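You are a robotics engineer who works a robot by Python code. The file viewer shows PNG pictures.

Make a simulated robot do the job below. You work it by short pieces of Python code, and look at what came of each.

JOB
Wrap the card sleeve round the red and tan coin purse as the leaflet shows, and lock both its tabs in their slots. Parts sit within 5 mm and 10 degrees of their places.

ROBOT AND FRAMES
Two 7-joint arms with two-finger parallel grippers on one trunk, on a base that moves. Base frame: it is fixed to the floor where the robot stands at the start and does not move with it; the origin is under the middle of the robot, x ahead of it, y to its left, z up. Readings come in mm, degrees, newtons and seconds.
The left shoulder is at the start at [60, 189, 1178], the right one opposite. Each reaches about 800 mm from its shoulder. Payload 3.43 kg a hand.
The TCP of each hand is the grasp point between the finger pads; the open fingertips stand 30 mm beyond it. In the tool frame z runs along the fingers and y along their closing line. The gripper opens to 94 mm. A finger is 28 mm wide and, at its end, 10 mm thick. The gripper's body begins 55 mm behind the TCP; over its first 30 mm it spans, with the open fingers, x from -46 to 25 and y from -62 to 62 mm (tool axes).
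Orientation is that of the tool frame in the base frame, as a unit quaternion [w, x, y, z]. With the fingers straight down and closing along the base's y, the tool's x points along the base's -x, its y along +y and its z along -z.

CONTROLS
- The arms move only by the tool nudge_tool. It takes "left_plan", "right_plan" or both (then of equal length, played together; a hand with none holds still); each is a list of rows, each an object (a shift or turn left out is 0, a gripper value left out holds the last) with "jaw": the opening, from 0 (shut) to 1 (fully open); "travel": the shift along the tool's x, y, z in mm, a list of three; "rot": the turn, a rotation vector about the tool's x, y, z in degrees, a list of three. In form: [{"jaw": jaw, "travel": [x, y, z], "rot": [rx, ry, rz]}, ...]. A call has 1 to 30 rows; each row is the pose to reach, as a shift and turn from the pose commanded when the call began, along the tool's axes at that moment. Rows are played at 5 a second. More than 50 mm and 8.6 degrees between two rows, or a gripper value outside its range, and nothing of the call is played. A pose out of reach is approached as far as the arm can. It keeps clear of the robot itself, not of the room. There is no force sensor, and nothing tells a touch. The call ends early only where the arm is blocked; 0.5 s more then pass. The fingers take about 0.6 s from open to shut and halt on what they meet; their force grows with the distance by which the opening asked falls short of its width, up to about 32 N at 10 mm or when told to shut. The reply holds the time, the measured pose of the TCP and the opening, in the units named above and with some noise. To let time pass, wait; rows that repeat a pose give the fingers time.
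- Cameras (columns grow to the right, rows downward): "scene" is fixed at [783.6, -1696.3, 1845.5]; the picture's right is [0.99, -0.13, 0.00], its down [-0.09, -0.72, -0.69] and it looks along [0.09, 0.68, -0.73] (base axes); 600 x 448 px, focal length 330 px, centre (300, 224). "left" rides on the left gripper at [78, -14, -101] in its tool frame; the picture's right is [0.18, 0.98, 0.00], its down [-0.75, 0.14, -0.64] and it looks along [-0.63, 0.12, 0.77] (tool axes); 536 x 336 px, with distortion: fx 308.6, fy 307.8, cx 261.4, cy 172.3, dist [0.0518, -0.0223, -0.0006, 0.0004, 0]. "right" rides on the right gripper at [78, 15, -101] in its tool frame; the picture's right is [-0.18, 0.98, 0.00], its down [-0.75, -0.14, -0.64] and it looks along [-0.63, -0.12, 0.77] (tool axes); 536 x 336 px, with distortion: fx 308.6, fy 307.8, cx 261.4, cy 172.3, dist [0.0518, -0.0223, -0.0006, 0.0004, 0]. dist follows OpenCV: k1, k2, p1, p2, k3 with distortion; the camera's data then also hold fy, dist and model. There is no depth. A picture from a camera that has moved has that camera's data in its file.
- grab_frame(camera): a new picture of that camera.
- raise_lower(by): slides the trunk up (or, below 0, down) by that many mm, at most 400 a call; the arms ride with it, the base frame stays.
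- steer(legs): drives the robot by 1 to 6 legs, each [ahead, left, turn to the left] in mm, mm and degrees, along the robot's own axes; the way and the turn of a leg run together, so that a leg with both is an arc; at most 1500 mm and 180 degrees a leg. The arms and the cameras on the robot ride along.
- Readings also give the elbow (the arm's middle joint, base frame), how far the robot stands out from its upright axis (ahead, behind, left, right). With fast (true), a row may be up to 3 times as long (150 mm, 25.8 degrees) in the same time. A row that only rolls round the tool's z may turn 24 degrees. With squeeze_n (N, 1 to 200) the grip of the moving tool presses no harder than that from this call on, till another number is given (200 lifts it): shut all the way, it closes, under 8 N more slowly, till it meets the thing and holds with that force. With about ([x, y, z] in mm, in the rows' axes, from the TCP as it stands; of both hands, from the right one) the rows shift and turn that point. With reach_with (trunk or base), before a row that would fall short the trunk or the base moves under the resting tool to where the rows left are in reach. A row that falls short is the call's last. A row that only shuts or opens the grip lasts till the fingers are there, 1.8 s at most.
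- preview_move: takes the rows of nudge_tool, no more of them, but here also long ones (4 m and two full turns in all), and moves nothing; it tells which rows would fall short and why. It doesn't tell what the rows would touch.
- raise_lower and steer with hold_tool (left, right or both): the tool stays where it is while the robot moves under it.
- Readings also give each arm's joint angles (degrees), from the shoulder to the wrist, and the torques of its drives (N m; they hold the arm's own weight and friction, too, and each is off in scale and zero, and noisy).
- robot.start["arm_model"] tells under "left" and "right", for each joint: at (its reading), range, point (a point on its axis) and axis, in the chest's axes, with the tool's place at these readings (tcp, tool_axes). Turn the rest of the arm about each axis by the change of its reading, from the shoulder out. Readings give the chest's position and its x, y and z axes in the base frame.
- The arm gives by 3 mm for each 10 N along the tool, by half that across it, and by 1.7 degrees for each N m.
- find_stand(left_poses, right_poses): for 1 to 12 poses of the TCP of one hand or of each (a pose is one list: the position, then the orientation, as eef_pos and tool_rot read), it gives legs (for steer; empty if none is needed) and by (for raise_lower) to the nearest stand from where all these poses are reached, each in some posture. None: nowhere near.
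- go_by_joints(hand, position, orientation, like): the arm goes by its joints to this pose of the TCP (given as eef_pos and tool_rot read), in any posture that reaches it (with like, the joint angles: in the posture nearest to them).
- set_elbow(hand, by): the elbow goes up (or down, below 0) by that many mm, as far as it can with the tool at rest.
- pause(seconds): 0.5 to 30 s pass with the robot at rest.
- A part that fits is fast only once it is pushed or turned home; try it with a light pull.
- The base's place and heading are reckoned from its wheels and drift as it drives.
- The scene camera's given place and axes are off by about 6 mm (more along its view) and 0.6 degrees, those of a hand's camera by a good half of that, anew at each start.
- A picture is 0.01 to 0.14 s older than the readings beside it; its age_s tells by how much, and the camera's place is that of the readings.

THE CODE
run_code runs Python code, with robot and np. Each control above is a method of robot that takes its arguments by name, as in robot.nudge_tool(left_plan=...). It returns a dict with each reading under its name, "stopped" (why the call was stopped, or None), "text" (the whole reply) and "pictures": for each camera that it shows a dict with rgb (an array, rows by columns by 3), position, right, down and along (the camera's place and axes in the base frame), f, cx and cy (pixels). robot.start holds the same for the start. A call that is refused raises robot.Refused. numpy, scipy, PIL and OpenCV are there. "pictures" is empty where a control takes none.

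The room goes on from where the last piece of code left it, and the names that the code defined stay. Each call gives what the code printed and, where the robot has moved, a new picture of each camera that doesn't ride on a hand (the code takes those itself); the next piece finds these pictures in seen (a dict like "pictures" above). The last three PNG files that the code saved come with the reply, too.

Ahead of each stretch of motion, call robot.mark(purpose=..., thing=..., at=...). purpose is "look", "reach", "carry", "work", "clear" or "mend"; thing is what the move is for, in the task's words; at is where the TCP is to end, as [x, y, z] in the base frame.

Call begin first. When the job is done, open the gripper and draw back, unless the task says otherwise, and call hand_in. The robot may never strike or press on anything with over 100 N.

Request:
begin()

```text
The code runs in /workdir/runs/start0.
clock: 0.0
left_eef_pos: [520.6, 257.0, 919.1]
left_tool_rot: [-0.001, 0.0, 1.0, 0.0]
left_grip_width: 93.8
left_joint angles: [8.4, 50.6, 9.9, 84.1, 0.0, 35.3, -8.4]
left_joint torques: [-0.65, -14.83, -9.83, -6.15, -0.14, -0.03, 0.06]
left_elbow: [336.9, 231.7, 1326.4]
right_eef_pos: [323.5, -132.1, 943.5]
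right_tool_rot: [-0.001, 0.0, 1.0, 0.0]
right_grip_width: 94.1
right_joint angles: [-12.0, 18.1, 29.4, 123.2, -0.1, 9.3, 12.1]
right_joint torques: [-0.13, -8.16, -6.62, -1.62, 0.08, 0.14, 0.02]
right_elbow: [243.1, -148.6, 1411.0]
trunk travel left (down, up): [-750.0, 240.0]
robot x, y, heading: [0.9, -1.4, -0.4]
stands out: [567.0, 230.0, 319.0, 266.0]
chest position: [1.8, -0.3, 1178.7]
chest axes: [[1.0, 0.0, -0.0019], [0.0, 1.0, -0.0004], [0.0019, 0.0004, 1.0]]
at 0 s; pictures: scene
```

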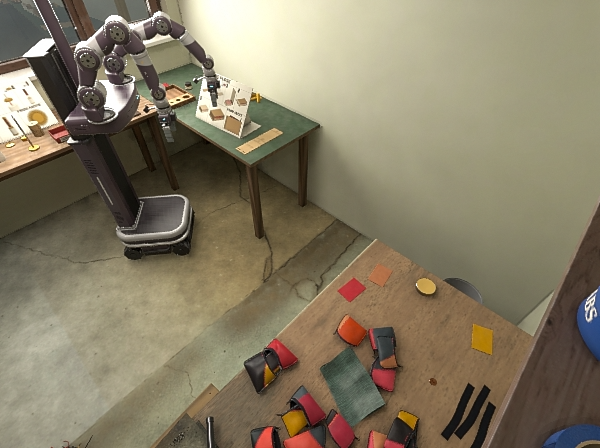

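```python
from PIL import Image
import cv2, json
print({k:v for k,v in robot.start.items() if k not in ('pictures','text')})
s=robot.start['pictures']['scene']
print({k:v for k,v in s.items() if k!='rgb'})
Image.fromarray(s['rgb']).resize((1800,1344),Image.LANCZOS).save('scene0.png')
L=robot.grab_frame(camera='left'); R=robot.grab_frame(camera='right')
l=L['pictures']['left']; r=R['pictures']['right']
print({k:v for k,v in l.items() if k!='rgb'})
Image.fromarray(l['rgb']).resize((1072,672),Image.LANCZOS).save('l0.png')
Image.fromarray(r['rgb']).resize((1072,672),Image.LANCZOS).save('r0.png')
```

```text
{'stopped': None, 'clock': 0.0, 'left_eef_pos': [520.6, 257.0, 919.1], 'left_tool_rot': [-0.001, 0.0, 1.0, 0.0], 'left_grip_width': 93.8, 'left_joint angles': [8.4, 50.6, 9.9, 84.1, 0.0, 35.3, -8.4], 'left_joint torques': [-0.65, -14.83, -9.83, -6.15, -0.14, -0.03, 0.06], 'left_elbow': [336.9, 231.7, 1326.4], 'right_eef_pos': [323.5, -132.1, 943.5], 'right_tool_rot': [-0.001, 0.0, 1.0, 0.0], 'right_grip_width': 94.1, 'right_joint angles': [-12.0, 18.1, 29.4, 123.2, -0.1, 9.3, 12.1], 'right_joint torques': [-0.13, -8.16, -6.62, -1.62, 0.08, 0.14, 0.02], 'right_elbow': [243.1, -148.6, 1411.0], 'trunk travel left (down, up)': [-750.0, 240.0], 'robot x, y, heading': [0.9, -1.4, -0.4], 'stands out': [567.0, 230.0, 319.0, 266.0], 'chest position': [1.8, -0.3, 1178.7], 'chest axes': [[1.0, 0.0, -0.0019], [0.0, 1.0, -0.0004], [0.0019, 0.0004, 1.0]], 'arm_model': {'left': {'at': [8.4, 50.62, 9.89, 84.12, 0.01, 35.33, -8.41], 'range': [[-129.0, 129.0], [-18.0, 155.0], [-26.0, 95.0], [2.0, 147.0], [-164.0, 164.0], [-115.0, 55.0], [-172.0, 172.0]], 'point': [[58.0, 188.4, -99.4], [57.8, 188.4, 0.6], [179.0, 206.3, 101.5], [332.5, 228.9, 149.8], [410.1, 240.4, 99.5], [515.8, 256.0, -50.3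], [515.9, 256.0, -120.3]], 'axis': [[-0.0019, -0.0004, 1.0], [-0.1461, 0.9893, 0.0001], [-0.1461, 0.9893, 0.0001], [-0.1461, 0.9893, 0.0001], [-0.5742, -0.0849, 0.8143], [-0.1462, 0.9893, 0.0001], [-0.0027, -0.0005, 1.0]], 'slides': [False, False, False, False, False, False, False], 'tcp': [516.3, 256.1, -255.3], 'tool_axes': [[-1.0, 0.0, -0.0027], [0.0, 1.0, 0.0005], [0.0027, 0.0005, -1.0]]}, 'right': {'at': [-12.04, 18.08, 29.35, 123.21, -0.06, 9.31, 12.09], 'range': [[-129.0, 129.0], [-18.0, 155.0], [-26.0, 95.0], [2.0, 147.0], [-164.0, 164.0], [-115.0, 55.0], [-172.0, 172.0]], 'point': [[58.0, -189.3, -99.6], [57.8, -189.3, 0.4], [105.7, -179.1, 151.5], [242.8, -149.8, 233.6], [290.2, -139.7, 153.9], [319.8, -133.4, -27.5], [320.0, -133.4, -97.5]], 'axis': [[0.0019, 0.0004, -1.0], [-0.2087, 0.978, 0.0], [-0.2087, 0.978, 0.0], [-0.2087, 0.978, 0.0], [0.1608, 0.0343, -0.9864], [-0.2096, 0.9778, -0.0002], [0.0027, 0.0004, -1.0]], 'slides': [False, False, False, False, False, False, False], 'tcp': [320.4, -133.3, -232.5], 'tool_axes': [[-1.0, -0.0001, -0.0027], [-0.0001, 1.0, 0.0004], [0.0027, 0.0004, -1.0]]}}}
{'position': array([  783.6, -1696.3,  1845.5]), 'right': array([ 0.9917, -0.1287,  0.    ]), 'down': array([-0.0937, -0.7218, -0.6858]), 'along': array([ 0.0883,  0.6801, -0.7278]), 'f': 329.5, 'cx': 300.0, 'cy': 224.0, 'age_s': 0.031}
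{'position': array([ 443.1,  242.5, 1018.7]), 'right': array([-0.1849,  0.9827,  0.0012]), 'down': array([0.7546, 0.1412, 0.6408]), 'along': array([ 0.6296,  0.1194, -0.7677]), 'f': 308.6, 'cx': 261.4, 'cy': 172.3, 'fy': 307.8, 'dist': array([ 0.0518, -0.0223, -0.0006,  0.0004,  0.    ]), 'model': 'radial', 'age_s': 0.018}
at 0 s; pictures: scene0.png, l0.png, r0.png
```

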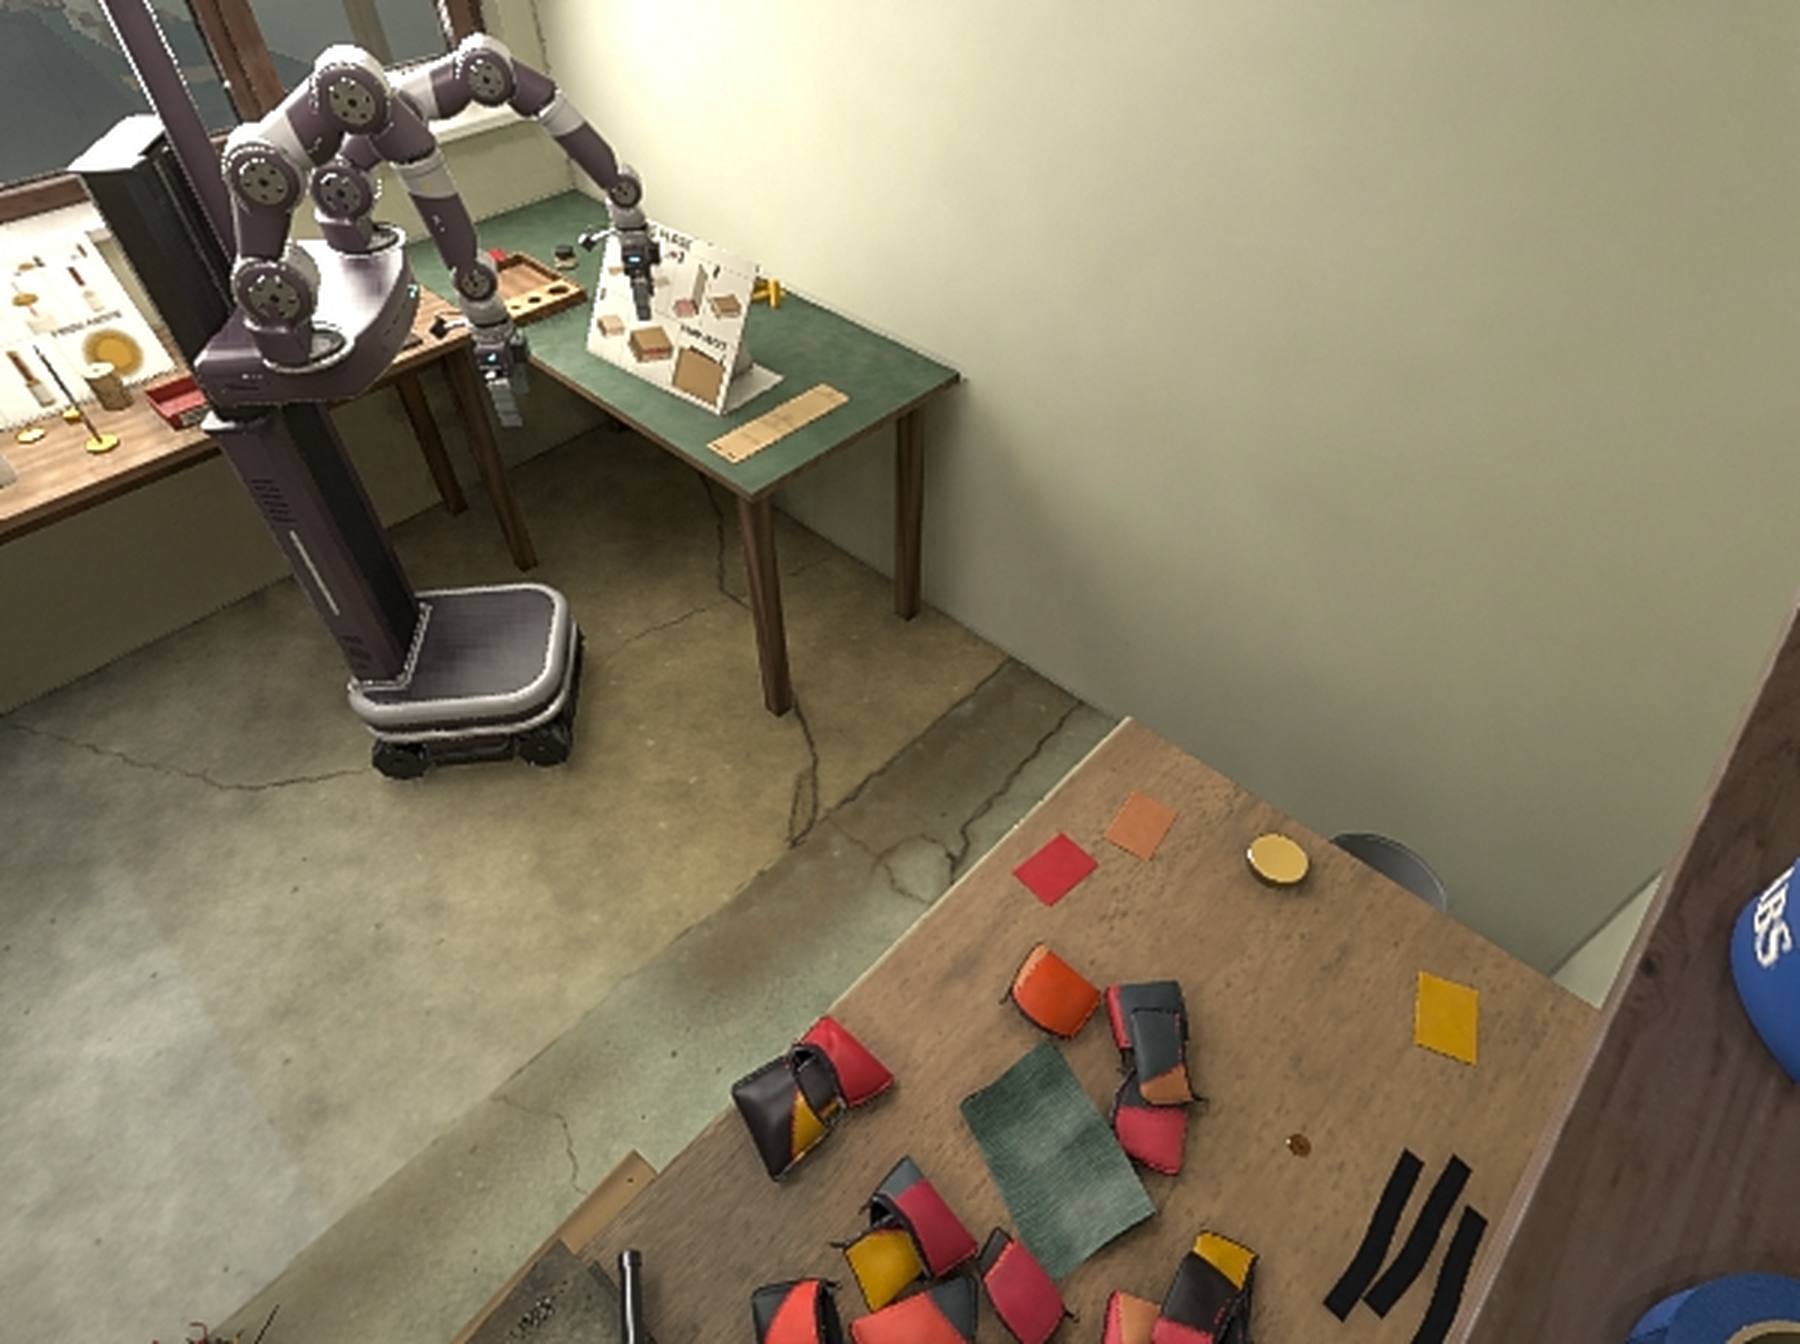

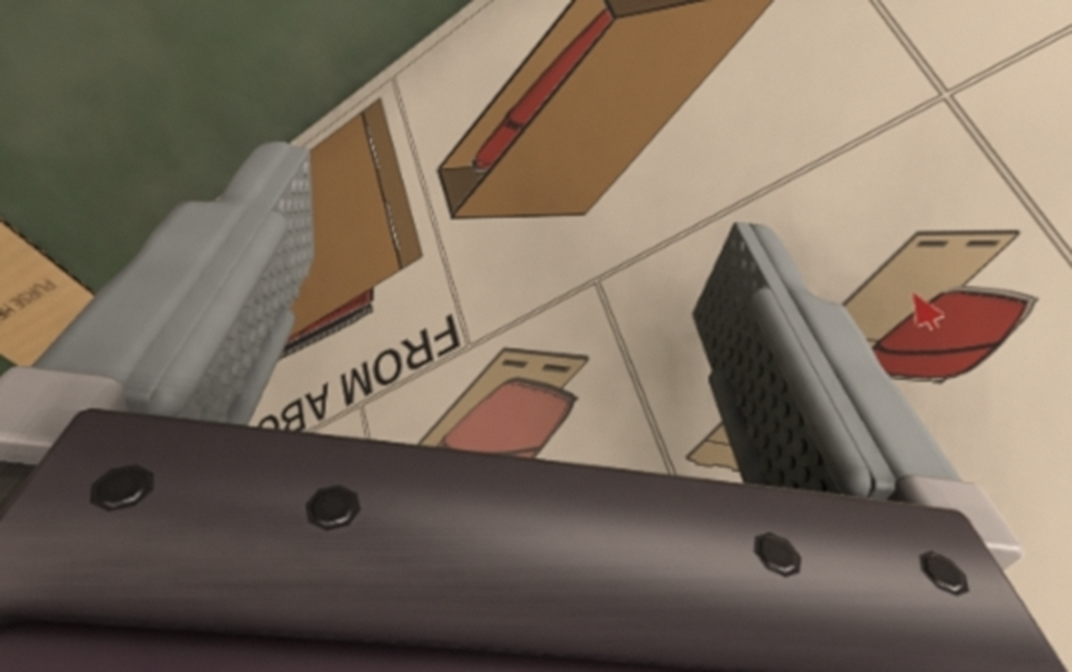

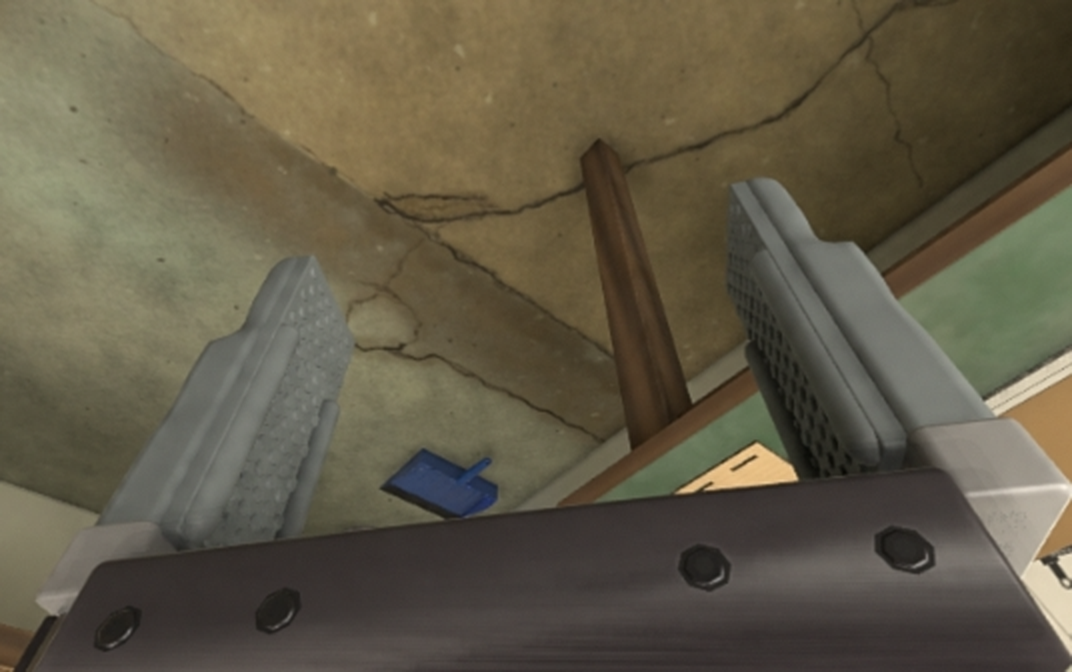

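```python
def crop(img,box,scale,name):
    im=Image.fromarray(img).crop(box)
    im=im.resize((int(im.width*scale),int(im.height*scale)),Image.BICUBIC); im.save(name)
fr=[robot.grab_frame(camera='scene')['pictures']['scene']['rgb'].astype(float) for i in range(8)]
avg=np.mean(fr,0).clip(0,255).astype(np.uint8)
crop(avg,(150,50,330,180),8,'a.png')
crop(avg,(230,230,540,448),5,'b.png')
crop(avg,(0,40,200,190),7,'c.png')
```

```text
at 0 s; pictures: a.png, b.png, c.png
```

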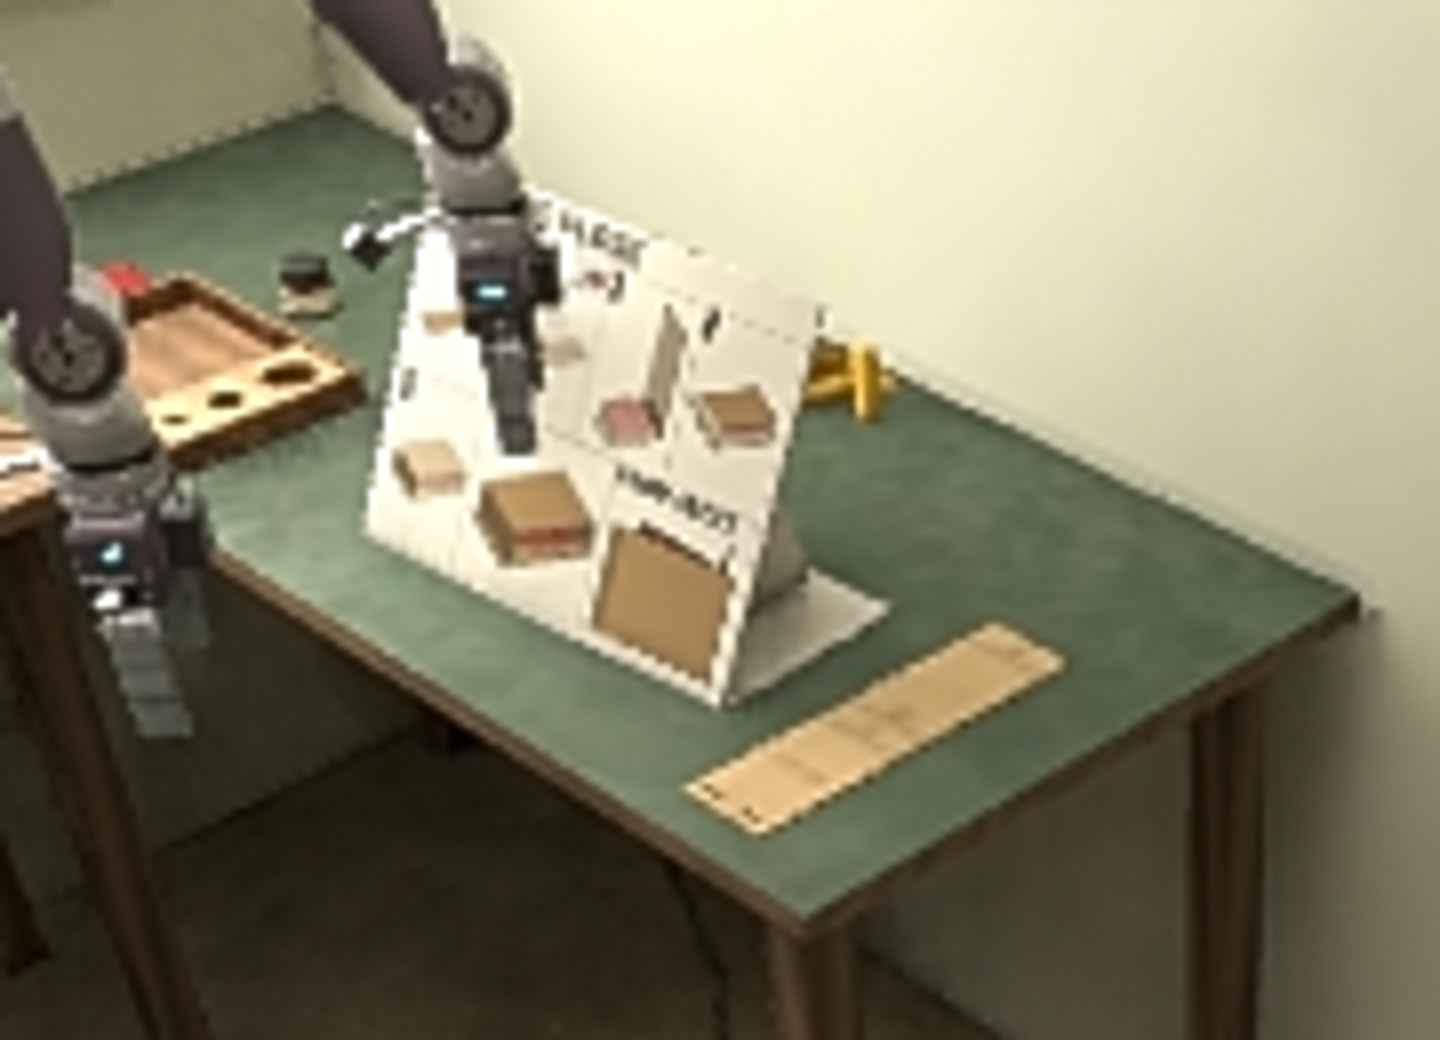

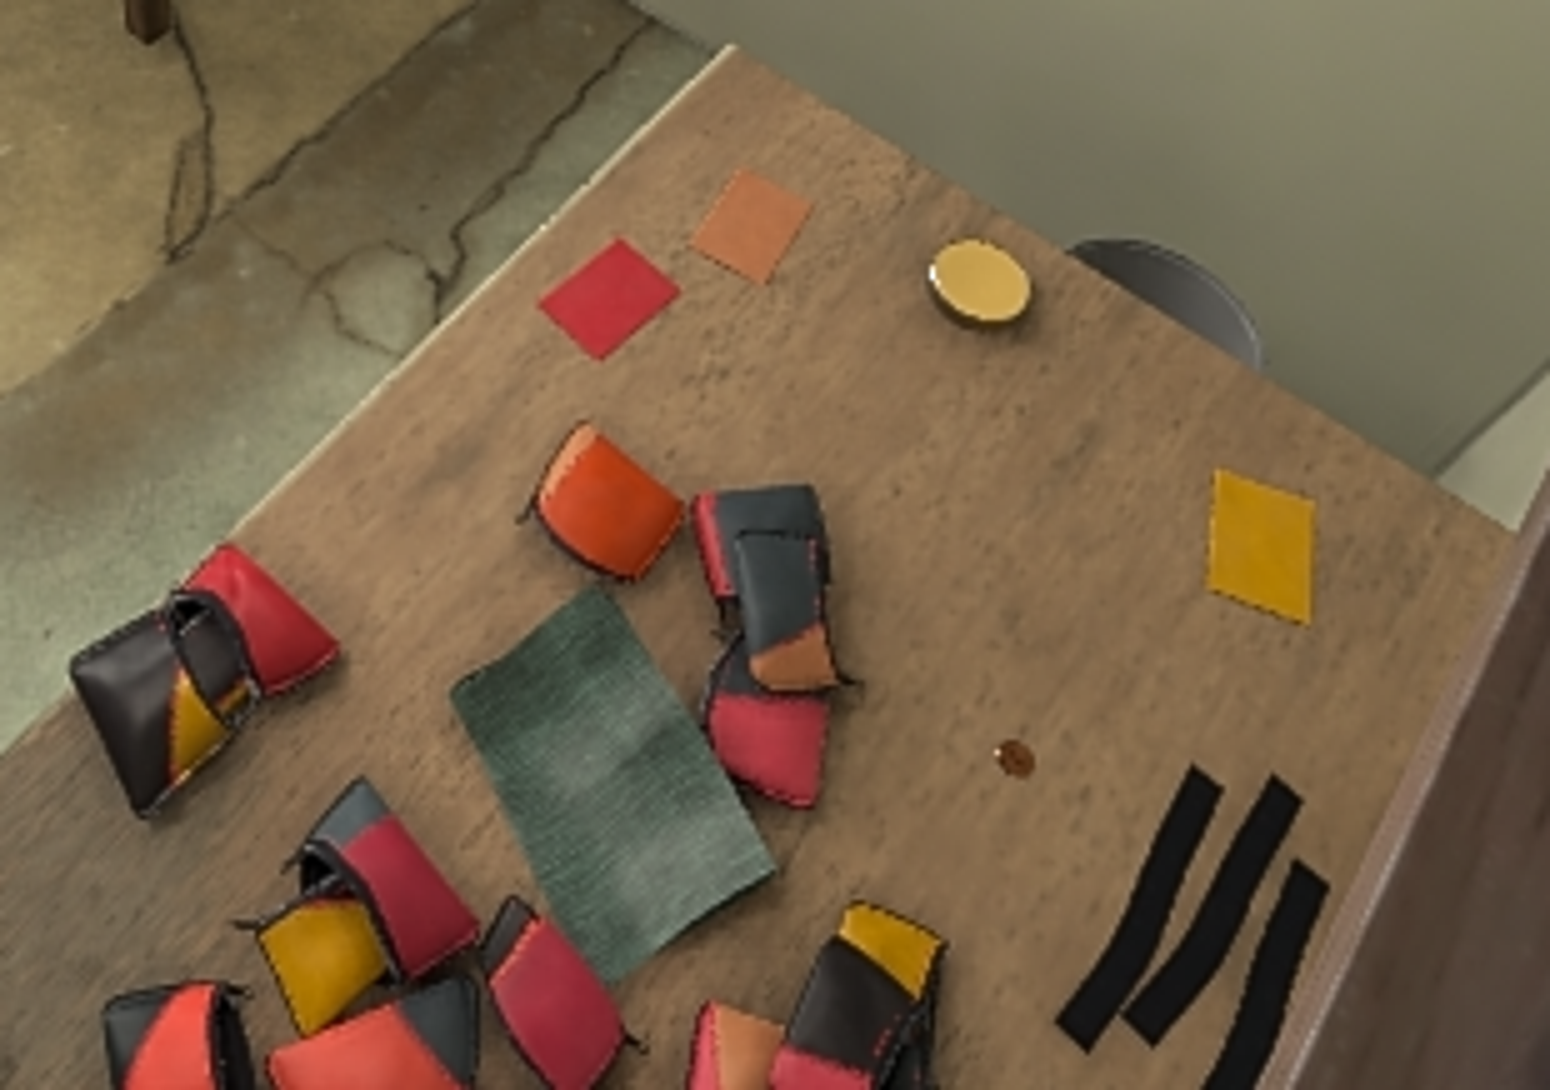

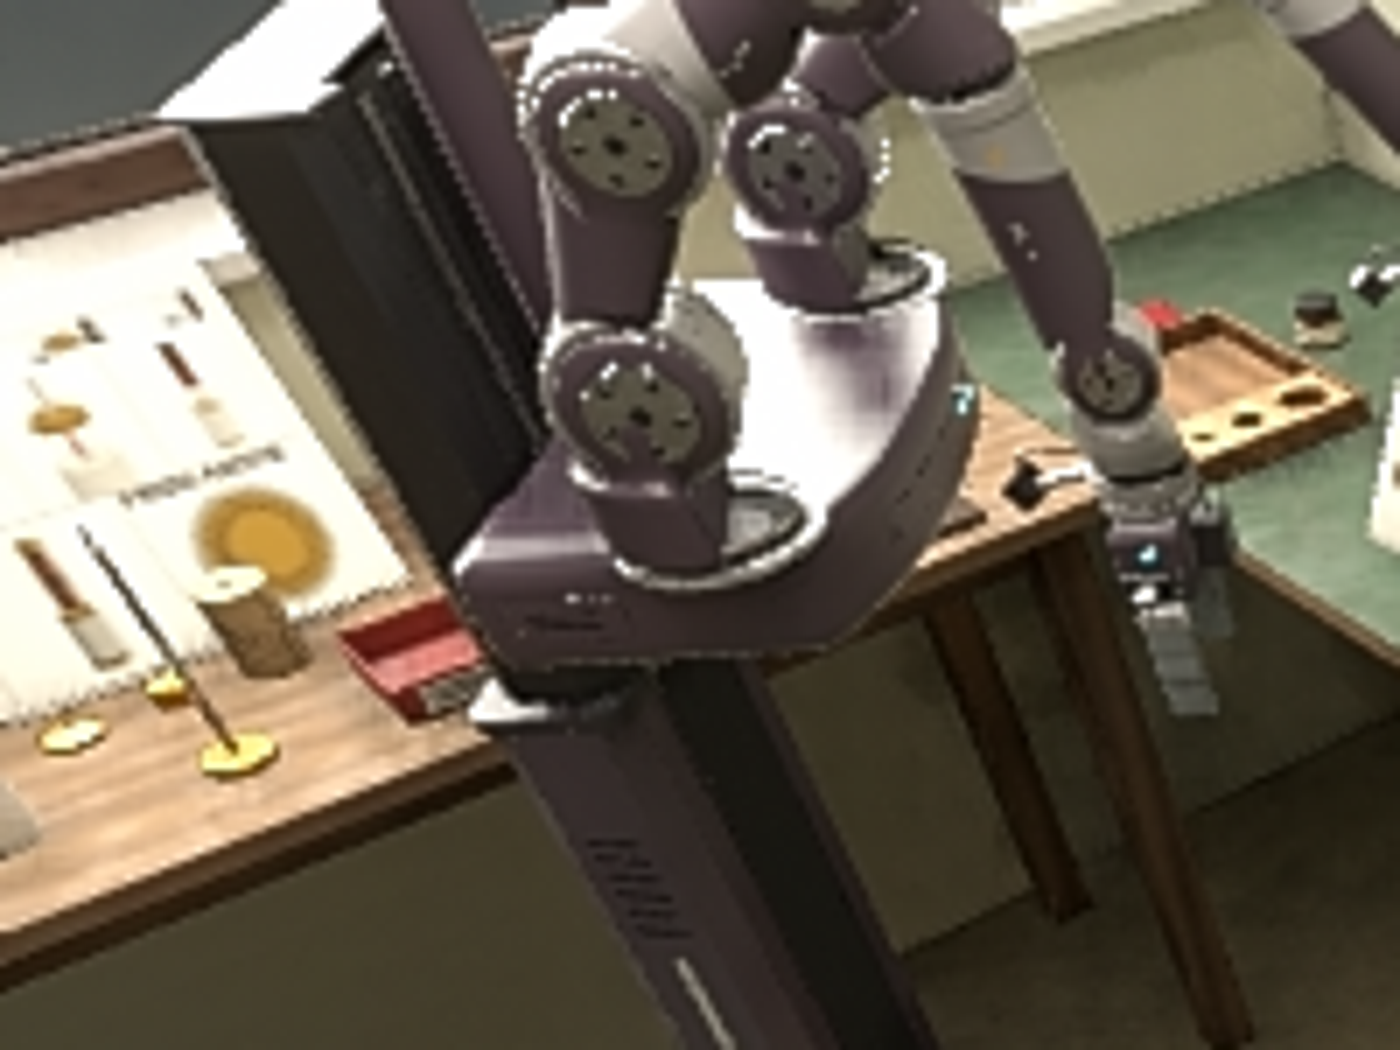

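```python
from scipy.spatial.transform import Rotation as Rot, Slerp
def ray(p,u,v):
    if 'dist' in p:
        K=np.array([[p['f'],0,p['cx']],[0,p['fy'],p['cy']],[0,0,1.]])
        x,y=cv2.undistortPoints(np.array([[[u,v]]],float),K,np.array(p['dist']))[0,0]
    else:
        x=(u-p['cx'])/p['f']; y=(v-p['cy'])/p['f']
    d=x*np.array(p['right'])+y*np.array(p['down'])+np.array(p['along'])
    return np.array(p['position'],float),d/np.linalg.norm(d)
def hit(p,u,v,z):
    o,d=ray(p,u,v); return o+d*(z-o[2])/d[2]
def proj(p,P):
    P=np.atleast_2d(np.array(P,float))-np.array(p['position'])
    c=np.stack([P@np.array(p['right']),P@np.array(p['down']),P@np.array(p['along'])],1)
    if 'dist' in p:
        K=np.array([[p['f'],0,p['cx']],[0,p['fy'],p['cy']],[0,0,1.]])
        return cv2.projectPoints(c.reshape(-1,1,3),np.zeros(3),np.zeros(3),K,np.array(p['dist']))[0][:,0]
    return np.stack([c[:,0]/c[:,2]*p['f']+p['cx'],c[:,1]/c[:,2]*p['f']+p['cy']],1)
def tri(obs):
    A=np.zeros((3,3));b=np.zeros(3)
    rs=[ray(*o) for o in obs]
    for o,d in rs:
        M=np.eye(3)-np.outer(d,d);A+=M;b+=M@o
    X=np.linalg.solve(A,b)
    return X,[float(np.linalg.norm(np.cross(X-o,d))) for o,d in rs]
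np.set_printoptions(precision=1,suppress=True)
S=s
foot=hit(S,261,237.5,0); print('foot',foot)
foot2=hit(S,302,206,0); print('foot2',foot2)
for z in (700,730,760,790):
    print(z)
    for n,(u,v) in dict(c1=(250.6,164.8),c2=(319.5,124.5),far=(191.5,63),edge=(176.5,119),sl1=(235.5,148.8),sl2=(244.6,154.2),sl3=(283,132.8),sl4=(274.6,127.8),lf1=(196,116),lf2=(240.3,138),purse=(351,330),bc=(376.5,239),be=(277,336)).items():
        print('  ',n,hit(S,u,v,z))
# triangulate slot using right cam
print(tri([(S,150+713/8,50+793/8),(r,744/2,463/2)]))
print(tri([(S,150+684/8,50+790/8),(r,755/2,441/2)]))
print(tri([(S,150+722/8,50+706/8),(l,290/2,140/2)]))
```

```text
foot [703.2 -70.9   0. ]
foot2 [1049.4  225.2    0. ]
700
   c1 [ 701.1 -125.5  700. ]
   c2 [1169.2  262.6  700. ]
   far [ 222.2 1439.9  700. ]
   edge [213.3 459.4 700. ]
   sl1 [614.3  48.2 700. ]
   sl2 [668.4 -15.7 700. ]
   sl3 [917.9 191.3 700. ]
   sl4 [868.7 259.5 700. ]
   lf1 [341.8 483.7 700. ]
   lf2 [643.9 165.1 700. ]
   purse [ 1039.2 -1179.4   700. ]
   bc [1257.9 -764.6  700. ]
   be [  768.4 -1167.3   700. ]
730
   c1 [ 703.3 -166.6  730. ]
   c2 [1159.1  211.3  730. ]
   far [ 236.9 1357.8  730. ]
   edge [228.2 402.9 730. ]
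   sl1 [618.7   2.5 730. ]
   sl2 [671.4 -59.7 730. ]
   sl3 [914.4 141.9 730. ]
   sl4 [866.5 208.2 730. ]
   lf1 [353.4 426.6 730. ]
   lf2 [647.6 116.4 730. ]
   purse [ 1032.5 -1192.9   730. ]
   bc [1245.5 -789.   730. ]
   be [  768.8 -1181.2   730. ]
760
   c1 [ 705.4 -207.7  760. ]
   c2 [1149.  160.  760.]
   far [ 251.6 1275.6  760. ]
   edge [243.2 346.4 760. ]
   sl1 [623.2 -43.2 760. ]
   sl2 [ 674.4 -103.7  760. ]
   sl3 [910.9  92.5 760. ]
   sl4 [864.3 157.  760. ]
   lf1 [365.  369.5 760. ]
   lf2 [651.2  67.6 760. ]
   purse [ 1025.8 -1206.5   760. ]
   bc [1233.1 -813.4  760. ]
   be [  769.2 -1195.    760. ]
790
   c1 [ 707.6 -248.9  790. ]
   c2 [1138.9  108.7  790. ]
   far [ 266.3 1193.5  790. ]
   edge [258.1 290.  790. ]
   sl1 [627.6 -88.8 790. ]
   sl2 [ 677.4 -147.7  790. ]
   sl3 [907.3  43.  790. ]
   sl4 [862.  105.8 790. ]
   lf1 [376.5 312.5 790. ]
   lf2 [654.9  18.9 790. ]
   purse [ 1019.1 -1220.    790. ]
   bc [1220.6 -837.8  790. ]
   be [  769.6 -1208.9   790. ]
(array([641.5, -20.5, 741.2]), [0.08788632393339667, 0.08788632393308335])
(array([620. , -12.7, 739.7]), [0.5304228709504867, 0.5304228709505069])
(array([620.2, 149.8, 694.5]), [26.320990142007812, 26.320990142007712])
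at 0 s; pictures: none, as the robot has not moved
```

```python
ZT=739
A=hit(S,196,116,ZT);B=hit(S,240.3,138.2,ZT)
e=(B-A)/np.linalg.norm(B-A); n=np.cross([0,0,1],e)
print(A,B,np.linalg.norm(B-A),e*100,n*100)
o,d=ray(S,150+822/8,50+303/8); T=o+d*((B-o)@e)/(d@e); print('top right',T,np.linalg.norm(T-B),np.degrees(np.arctan2((T-B)@n,T[2]-B[2])))
# panel 6 picture corner
print(tri([(S,150+513/8,50+565/8),(l,455/2,217/2)]))
print(tri([(S,150+593/8,50+620/8),(l,420/2,257/2)]))
def q2R(q): return Rot.from_quat([q[1],q[2],q[3],q[0]])
def R2q(R):
    q=R.as_quat(); return [float(q[3]),float(q[0]),float(q[1]),float(q[2])]
state=dict(robot.start)
def upd(res):
    for k,v in res.items():
        if k not in('pictures','text'): state[k]=v
    return res
def pose(h): return np.array(state[h+'_eef_pos'],float),q2R(state[h+'_tool_rot'])
def ori(yaw=0,pitch=0,roll=0):
    # fingers down, heading yaw; pitch>0 swings the fingertips forward (along the heading); roll about tool z
    return Rot.from_euler('z',yaw,degrees=True)*Rot.from_euler('y',-pitch,degrees=True)*q2R([0,0,1,0])*Rot.from_euler('z',roll,degrees=True)
CAM={'left':(np.array([78,-14,-101.]),np.array([0.18,0.98,0]),np.array([-0.75,0.14,-0.64]),np.array([-0.63,0.12,0.77])),
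     'right':(np.array([78,15,-101.]),np.array([-0.18,0.98,0]),np.array([-0.75,-0.14,-0.64]),np.array([-0.63,-0.12,0.77]))}
def vcam(h,p,R):
    c=CAM[h]; d=dict(l); d.update(position=p+R.apply(c[0]),right=R.apply(c[1]),down=R.apply(c[2]),along=R.apply(c[3])); return d
up=(T-B)
corners=np.array([A,B,T,A+up])
for h,p,R in [('right',np.array([350,0,960.]),ori(60,35)),('left',np.array([380,130,960.]),ori(35,35)),('left',np.array([380,130,1000.]),ori(35,35)),('left',np.array([360,150,1000.]),ori(30,40))]:
    c=vcam(h,p,R);print(h,c['position'],proj(c,corners).tolist())
```

```text
[356.9 409.5 739. ] [648.7  99.5 739. ] 425.72877284409793 [ 68.5 -72.8   0. ] [72.8 68.5 -0. ]
top right [ 754.7  199.3 1000.2] 299.03956654265716 29.142278250209834
(array([522.1, 227.8, 815.8]), [30.42545412884634, 30.425454128846393])
(array([572.7, 214.9, 771. ]), [27.14654319796797, 27.146543197967894])
right [276.1 -98.  998. ] [[399.6700805201356, 77.3654867974964], [123.67277104590124, 81.69733309620598], [146.43684666664234, 271.7004822130034], [386.33053915406674, 245.3951165375281]]
left [288.2  48.7 998. ] [[475.90843223012877, 41.34254212590545], [101.6322403120075, 6.479064310489832], [108.73750415047758, 242.96748818184034], [418.17249265938386, 276.9703354970769]]
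left [ 288.2   48.7 1038. ] [[473.5094985799255, 11.79529130160654], [109.47452254377009, -21.439157743608888], [115.67033681392388, 214.2254592228524], [416.9436366070106, 246.69353448498813]]
left [ 259.    75.5 1027.2] [[488.2702382414453, -26.413857027846177], [104.61430368192424, -36.807838309181506], [126.86975993305688, 194.90354439899457], [422.2118942377905, 228.52843501803414]]
at 0 s; pictures: none, as the robot has not moved
```

```python
def interp(p0,R0,wps,step=40,ang=7.5):
    # wps: list of (pos,R,jaw or None[,nsteps]); returns list of (p,R,jaw)
    out=[];p,R=p0,R0
    for w in wps:
        p1=np.array(w[0],float);R1=w[1] if w[1] is not None else R
        a=np.degrees((R.inv()*R1).magnitude())
        n=max(1,int(np.ceil(max(np.linalg.norm(p1-p)/step,a/ang)-1e-6)))
        if len(w)>3: n=max(n,w[3])
        rv=(R.inv()*R1).as_rotvec()
        for i in range(1,n+1):
            t=i/n; out.append((p+(p1-p)*t,R*Rot.from_rotvec(rv*t),w[2] if len(w)>2 else None))
        p,R=p1,R1
    return out
def torows(p0,R0,ps):
    rows=[]
    for p,R,j in ps:
        d={'travel':[float(x) for x in R0.inv().apply(p-p0)],'rot':[float(x) for x in (R0.inv()*R).as_rotvec(degrees=True)]}
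        if j is not None: d['jaw']=float(j)
        rows.append(d)
    return rows
cmd={}
def base(h): return cmd[h] if h in cmd else pose(h)
def plan(h,wps,**k):
    p0,R0=base(h); ps=interp(p0,R0,wps,**k); return ps
def preview(**kw):
    a={h+'_plan':torows(*base(h),ps) for h,ps in kw.items()}
    res=robot.preview_move(**a); print(res['text']); return res
def show(h):
    p,R=pose(h); print(h,p,'z',R.apply([0,0,1])*100,'y',R.apply([0,1,0])*100,'w',state[h+'_grip_width'],'q',state[h+'_joint angles'])
def play(left=None,right=None,**opt):
    d={h:list(ps) for h,ps in (('left',left),('right',right)) if ps}
    n=max(len(v) for v in d.values())
    for h in d:
        while len(d[h])<n: d[h].append((d[h][-1][0],d[h][-1][1],None))
    for i in range(0,n,30):
        a={h+'_plan':torows(*base(h),ps[i:i+30]) for h,ps in d.items()}
        res=upd(robot.nudge_tool(**a,**opt))
        for h,ps in d.items(): cmd[h]=ps[i:i+30][-1][:2]
        if res['stopped']:
            print('STOPPED',res['stopped']); print(res['text']); cmd.clear(); break
    for h in d:
        show(h)
        if h in cmd: print('   err',pose(h)[0]-cmd[h][0],np.degrees((pose(h)[1]*cmd[h][1].inv()).as_rotvec()))
    return res
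pics={}
def snap(h,name,n=3,scale=2,rot=True):
    ps=[robot.grab_frame(camera=h) for i in range(n)]
    upd(ps[-1])
    p=dict(ps[-1]['pictures'][h])
    p['rgb']=np.mean([x['pictures'][h]['rgb'].astype(float) for x in ps],0).clip(0,255).astype(np.uint8)
    for k in('position','right','down','along'): p[k]=np.mean([x['pictures'][h][k] for x in ps],0)
    pics[name]=p
    im=Image.fromarray(p['rgb']); im=im.resize((im.width*scale,im.height*scale),Image.BICUBIC)
    if rot and h!='scene': im=im.rotate(180)
    im.save(name+'.png'); return p
for p,R in [(np.array([380,130,990.]),ori(35,48)),(np.array([370,150,990.]),ori(35,46))]:
    c=vcam('left',p,R);print(c['position'],proj(c,corners).tolist())
ps=plan('left',[((370,150,990),ori(35,46),None)])
print(len(ps));preview(left=ps)
```

```text
[283.8  45.5 999.6] [[522.0275263024623, -47.07386234280111], [96.13036307632703, -96.49291358770535], [125.28467651795873, 167.3486251296211], [417.7478622410976, 207.5257212521488]]
[ 274.1   65.8 1004.1] [[496.3808427426506, -43.206856156601475], [74.36058083521613, -90.6315602802996], [106.90788682841895, 173.24827409593183], [403.8604221473215, 212.66956329524217]]
8
every row is in reach
at 0 s; pictures: scene
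```

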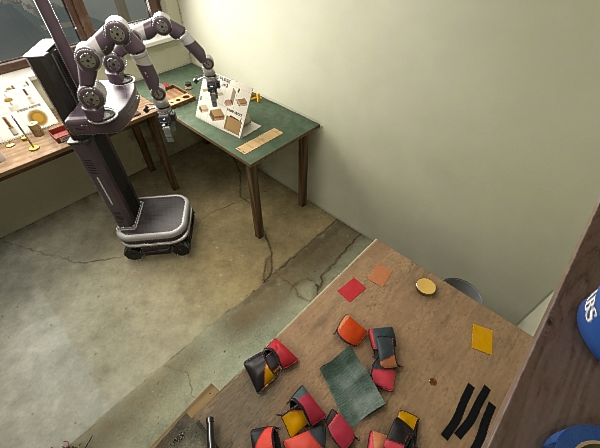

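```python
p1,R1=np.array([370,150,975.]),ori(38,33)
c=vcam('left',p1,R1);print(c['position'],proj(c,corners).tolist())
robot.mark(purpose='look',thing='leaflet',at=p1.tolist())
play(left=plan('left',[((480,225,935),ori(6,3),None),(p1,R1,None)]))
snap('left','lf1',n=4,scale=3)
sc=snap('scene','sc1',n=6)
crop(sc['rgb'],(180,65,300,165),10,'a.png')
```

```text
[ 283.7   64.8 1017.2] [[440.5502660180378, 38.97712669462962], [70.92530271720884, -10.057550962875098], [73.87844271994862, 236.90248054841047], [388.82193042585527, 269.8587266289169]]
left [368.8 148.8 976.7] z [ 42.8  33.5 -83.9] y [-61.4  78.9   0.2] w 93.8 q [-26.4, -17.6, 76.3, 97.9, -76.8, 30.4, 134.8]
   err [-1.2 -1.2  1.7] [ 0.1  0.1 -0.1]
at 3 s; pictures: scene, lf1.png, sc1.png, a.png
```

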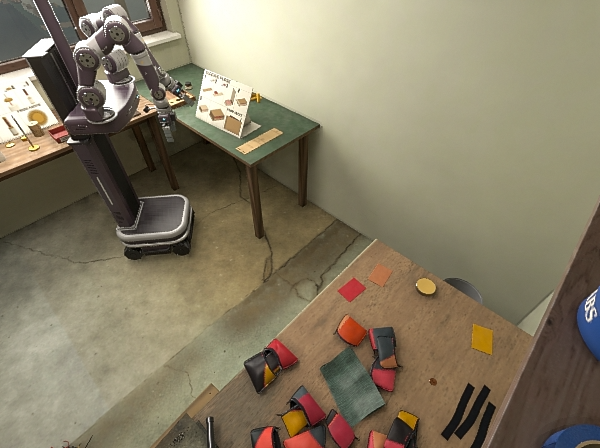

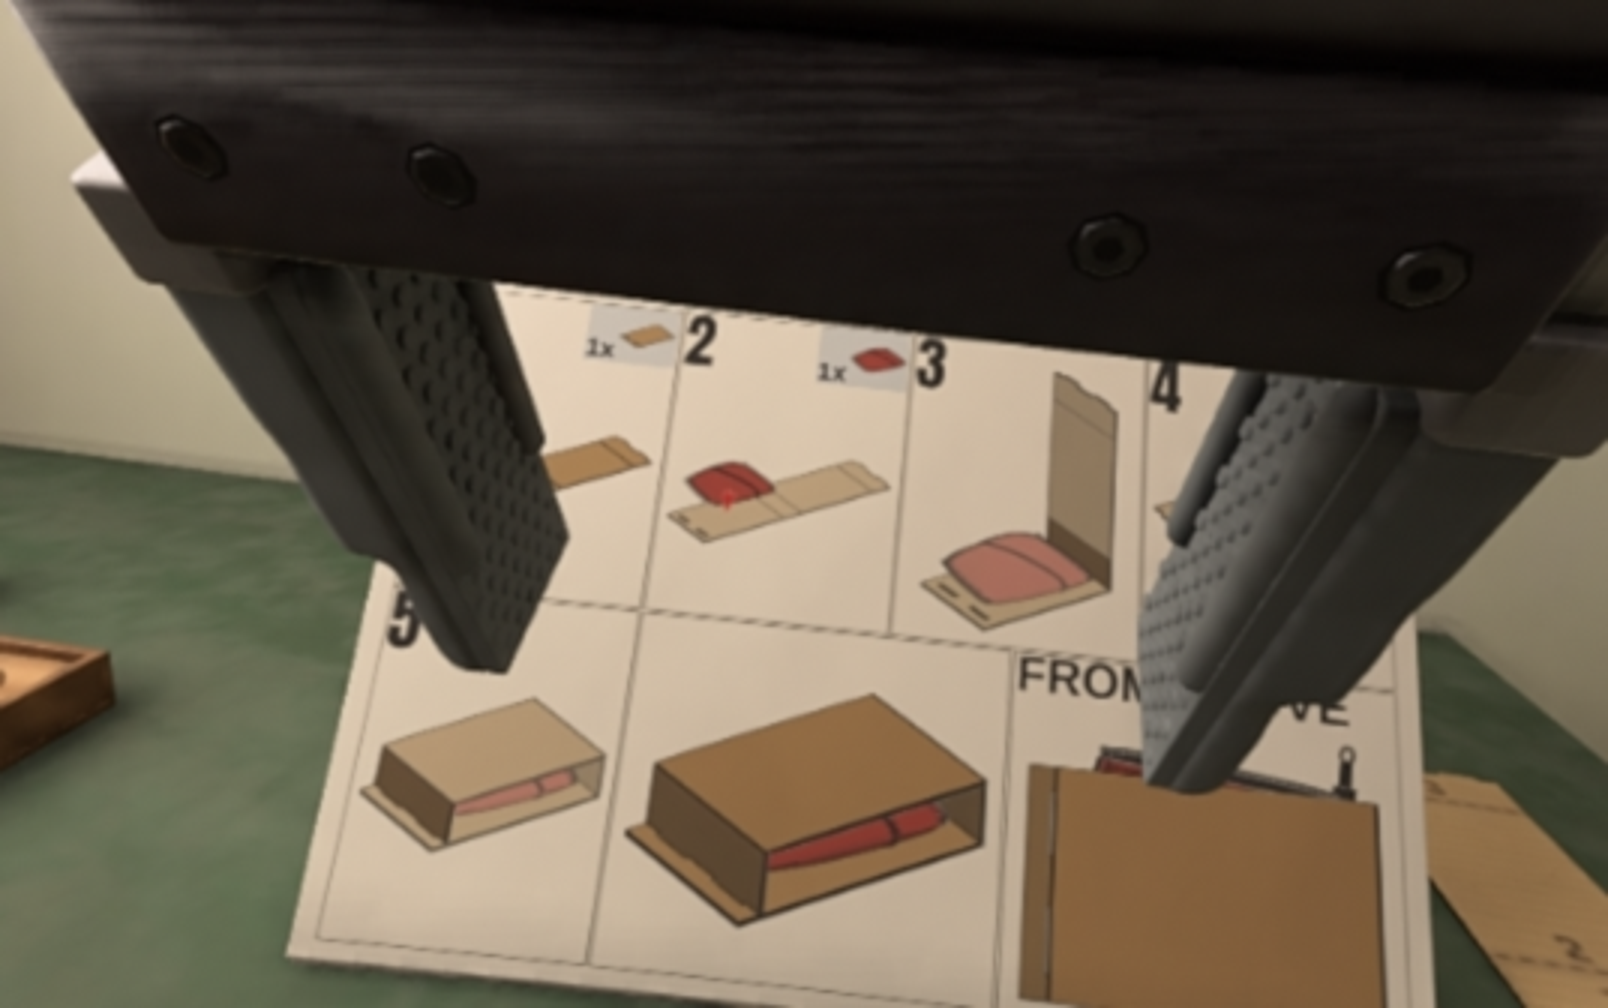

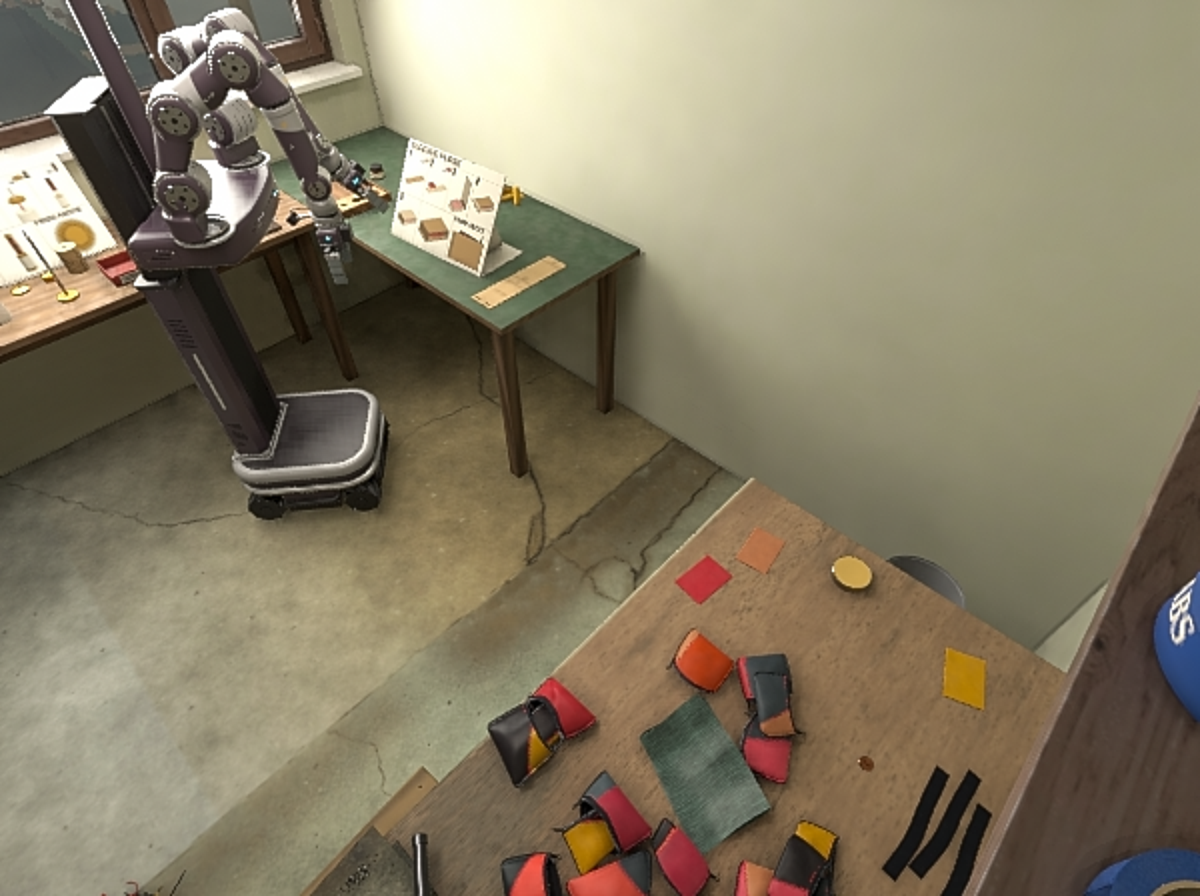

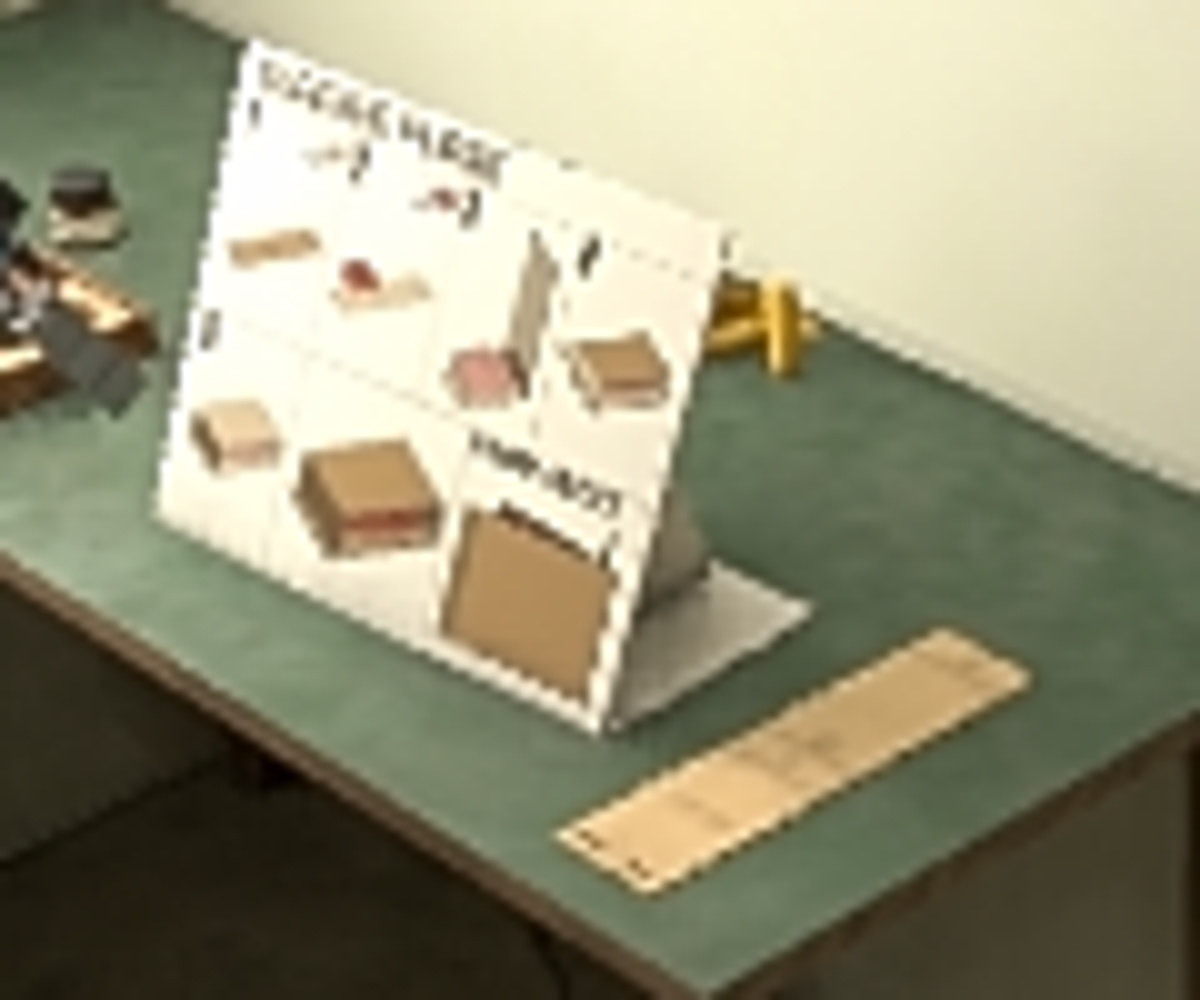

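```python
def rectify(p,O,ex,ey,W,H,res):
    xs=np.arange(int(W*res))/res; ys=np.arange(int(H*res))/res
    X,Y=np.meshgrid(xs,ys)
    P=np.array(O)+X[...,None]*np.array(ex)+Y[...,None]*np.array(ey)
    Pc=P.reshape(-1,3)-np.array(p['position'])
    x=Pc@p['right'];y=Pc@p['down'];z=Pc@p['along']
    ok=z>1; z=np.where(ok,z,1); x=x/z;y=y/z
    if 'dist' in p:
        k1,k2,p1_,p2_,k3=p['dist'];r2=x*x+y*y;ok&=r2<2.0
        f=1+k1*r2+k2*r2*r2
        xd=x*f+2*p1_*x*y+p2_*(r2+2*x*x);yd=y*f+p1_*(r2+2*y*y)+2*p2_*x*y
        u=xd*p['f']+p['cx'];v=yd*p['fy']+p['cy']
    else: u=x*p['f']+p['cx'];v=y*p['f']+p['cy']
    u=np.where(ok,u,-10)
    return cv2.remap(p['rgb'],u.reshape(X.shape).astype(np.float32),v.reshape(X.shape).astype(np.float32),cv2.INTER_CUBIC)
lf=pics['lf1']
def U(x,y,s=3): return (536-(x+0.5)/s-0.5,336-(y+0.5)/s-0.5)
def U0(x,y,s=2): return ((x+0.5)/s-0.5,(y+0.5)/s-0.5)
pts=[]
for a,b in [((641,608),(946,94)),((890,636),(599,283)),((1012,649),(469,346)),((986,779),(455,217)),((873,695),(585,213)),((1030,766),(421,257)),((983,846),(440,172))]:
    X,er=tri([(lf,*U(*a)),(l,*U0(*b))]);print(X,er);pts.append(X)
```

```text
[478.2 358.1 851.8] [2.312107693837046, 2.3121076938371052]
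[554.1 287.8 847.5] [1.9814175417551148, 1.9814175417551152]
[587.3 249.2 849.2] [1.177630315473785, 1.1776303154737464]
[562.5 236.7 804.3] [2.185527911761474, 2.1855279117613584]
[539.6 280.7 828.1] [2.025956071149395, 2.0259560711492677]
[578.2 226.5 810.2] [1.07386253762118, 1.0738625376211925]
[555.5 228.3 781.8] [1.7455891253959797, 1.7455891253959628]
at 3 s; pictures: none, as the robot has not moved
```

```python
pts=np.array(pts);c0=pts.mean(0);N=np.linalg.svd(pts-c0)[2][2];N*=np.sign(N[2]);print(N*100)
ex=np.cross([0,0,1],N);ex/=np.linalg.norm(ex);ey=np.cross(ex,N);print(ex*100,ey*100)
O=c0-ex*270-ey*230
for nm,p in (('a',lf),('b',l),('c',r)):
    Image.fromarray(rectify(p,O,ex,ey,460,350,3.4)).save(nm+'.png')
```

```text
[-60.  -61.5  51.2]
[ 71.6 -69.8   0. ] [-35.7 -36.7 -85.9]
at 3 s; pictures: a.png, b.png, c.png
```

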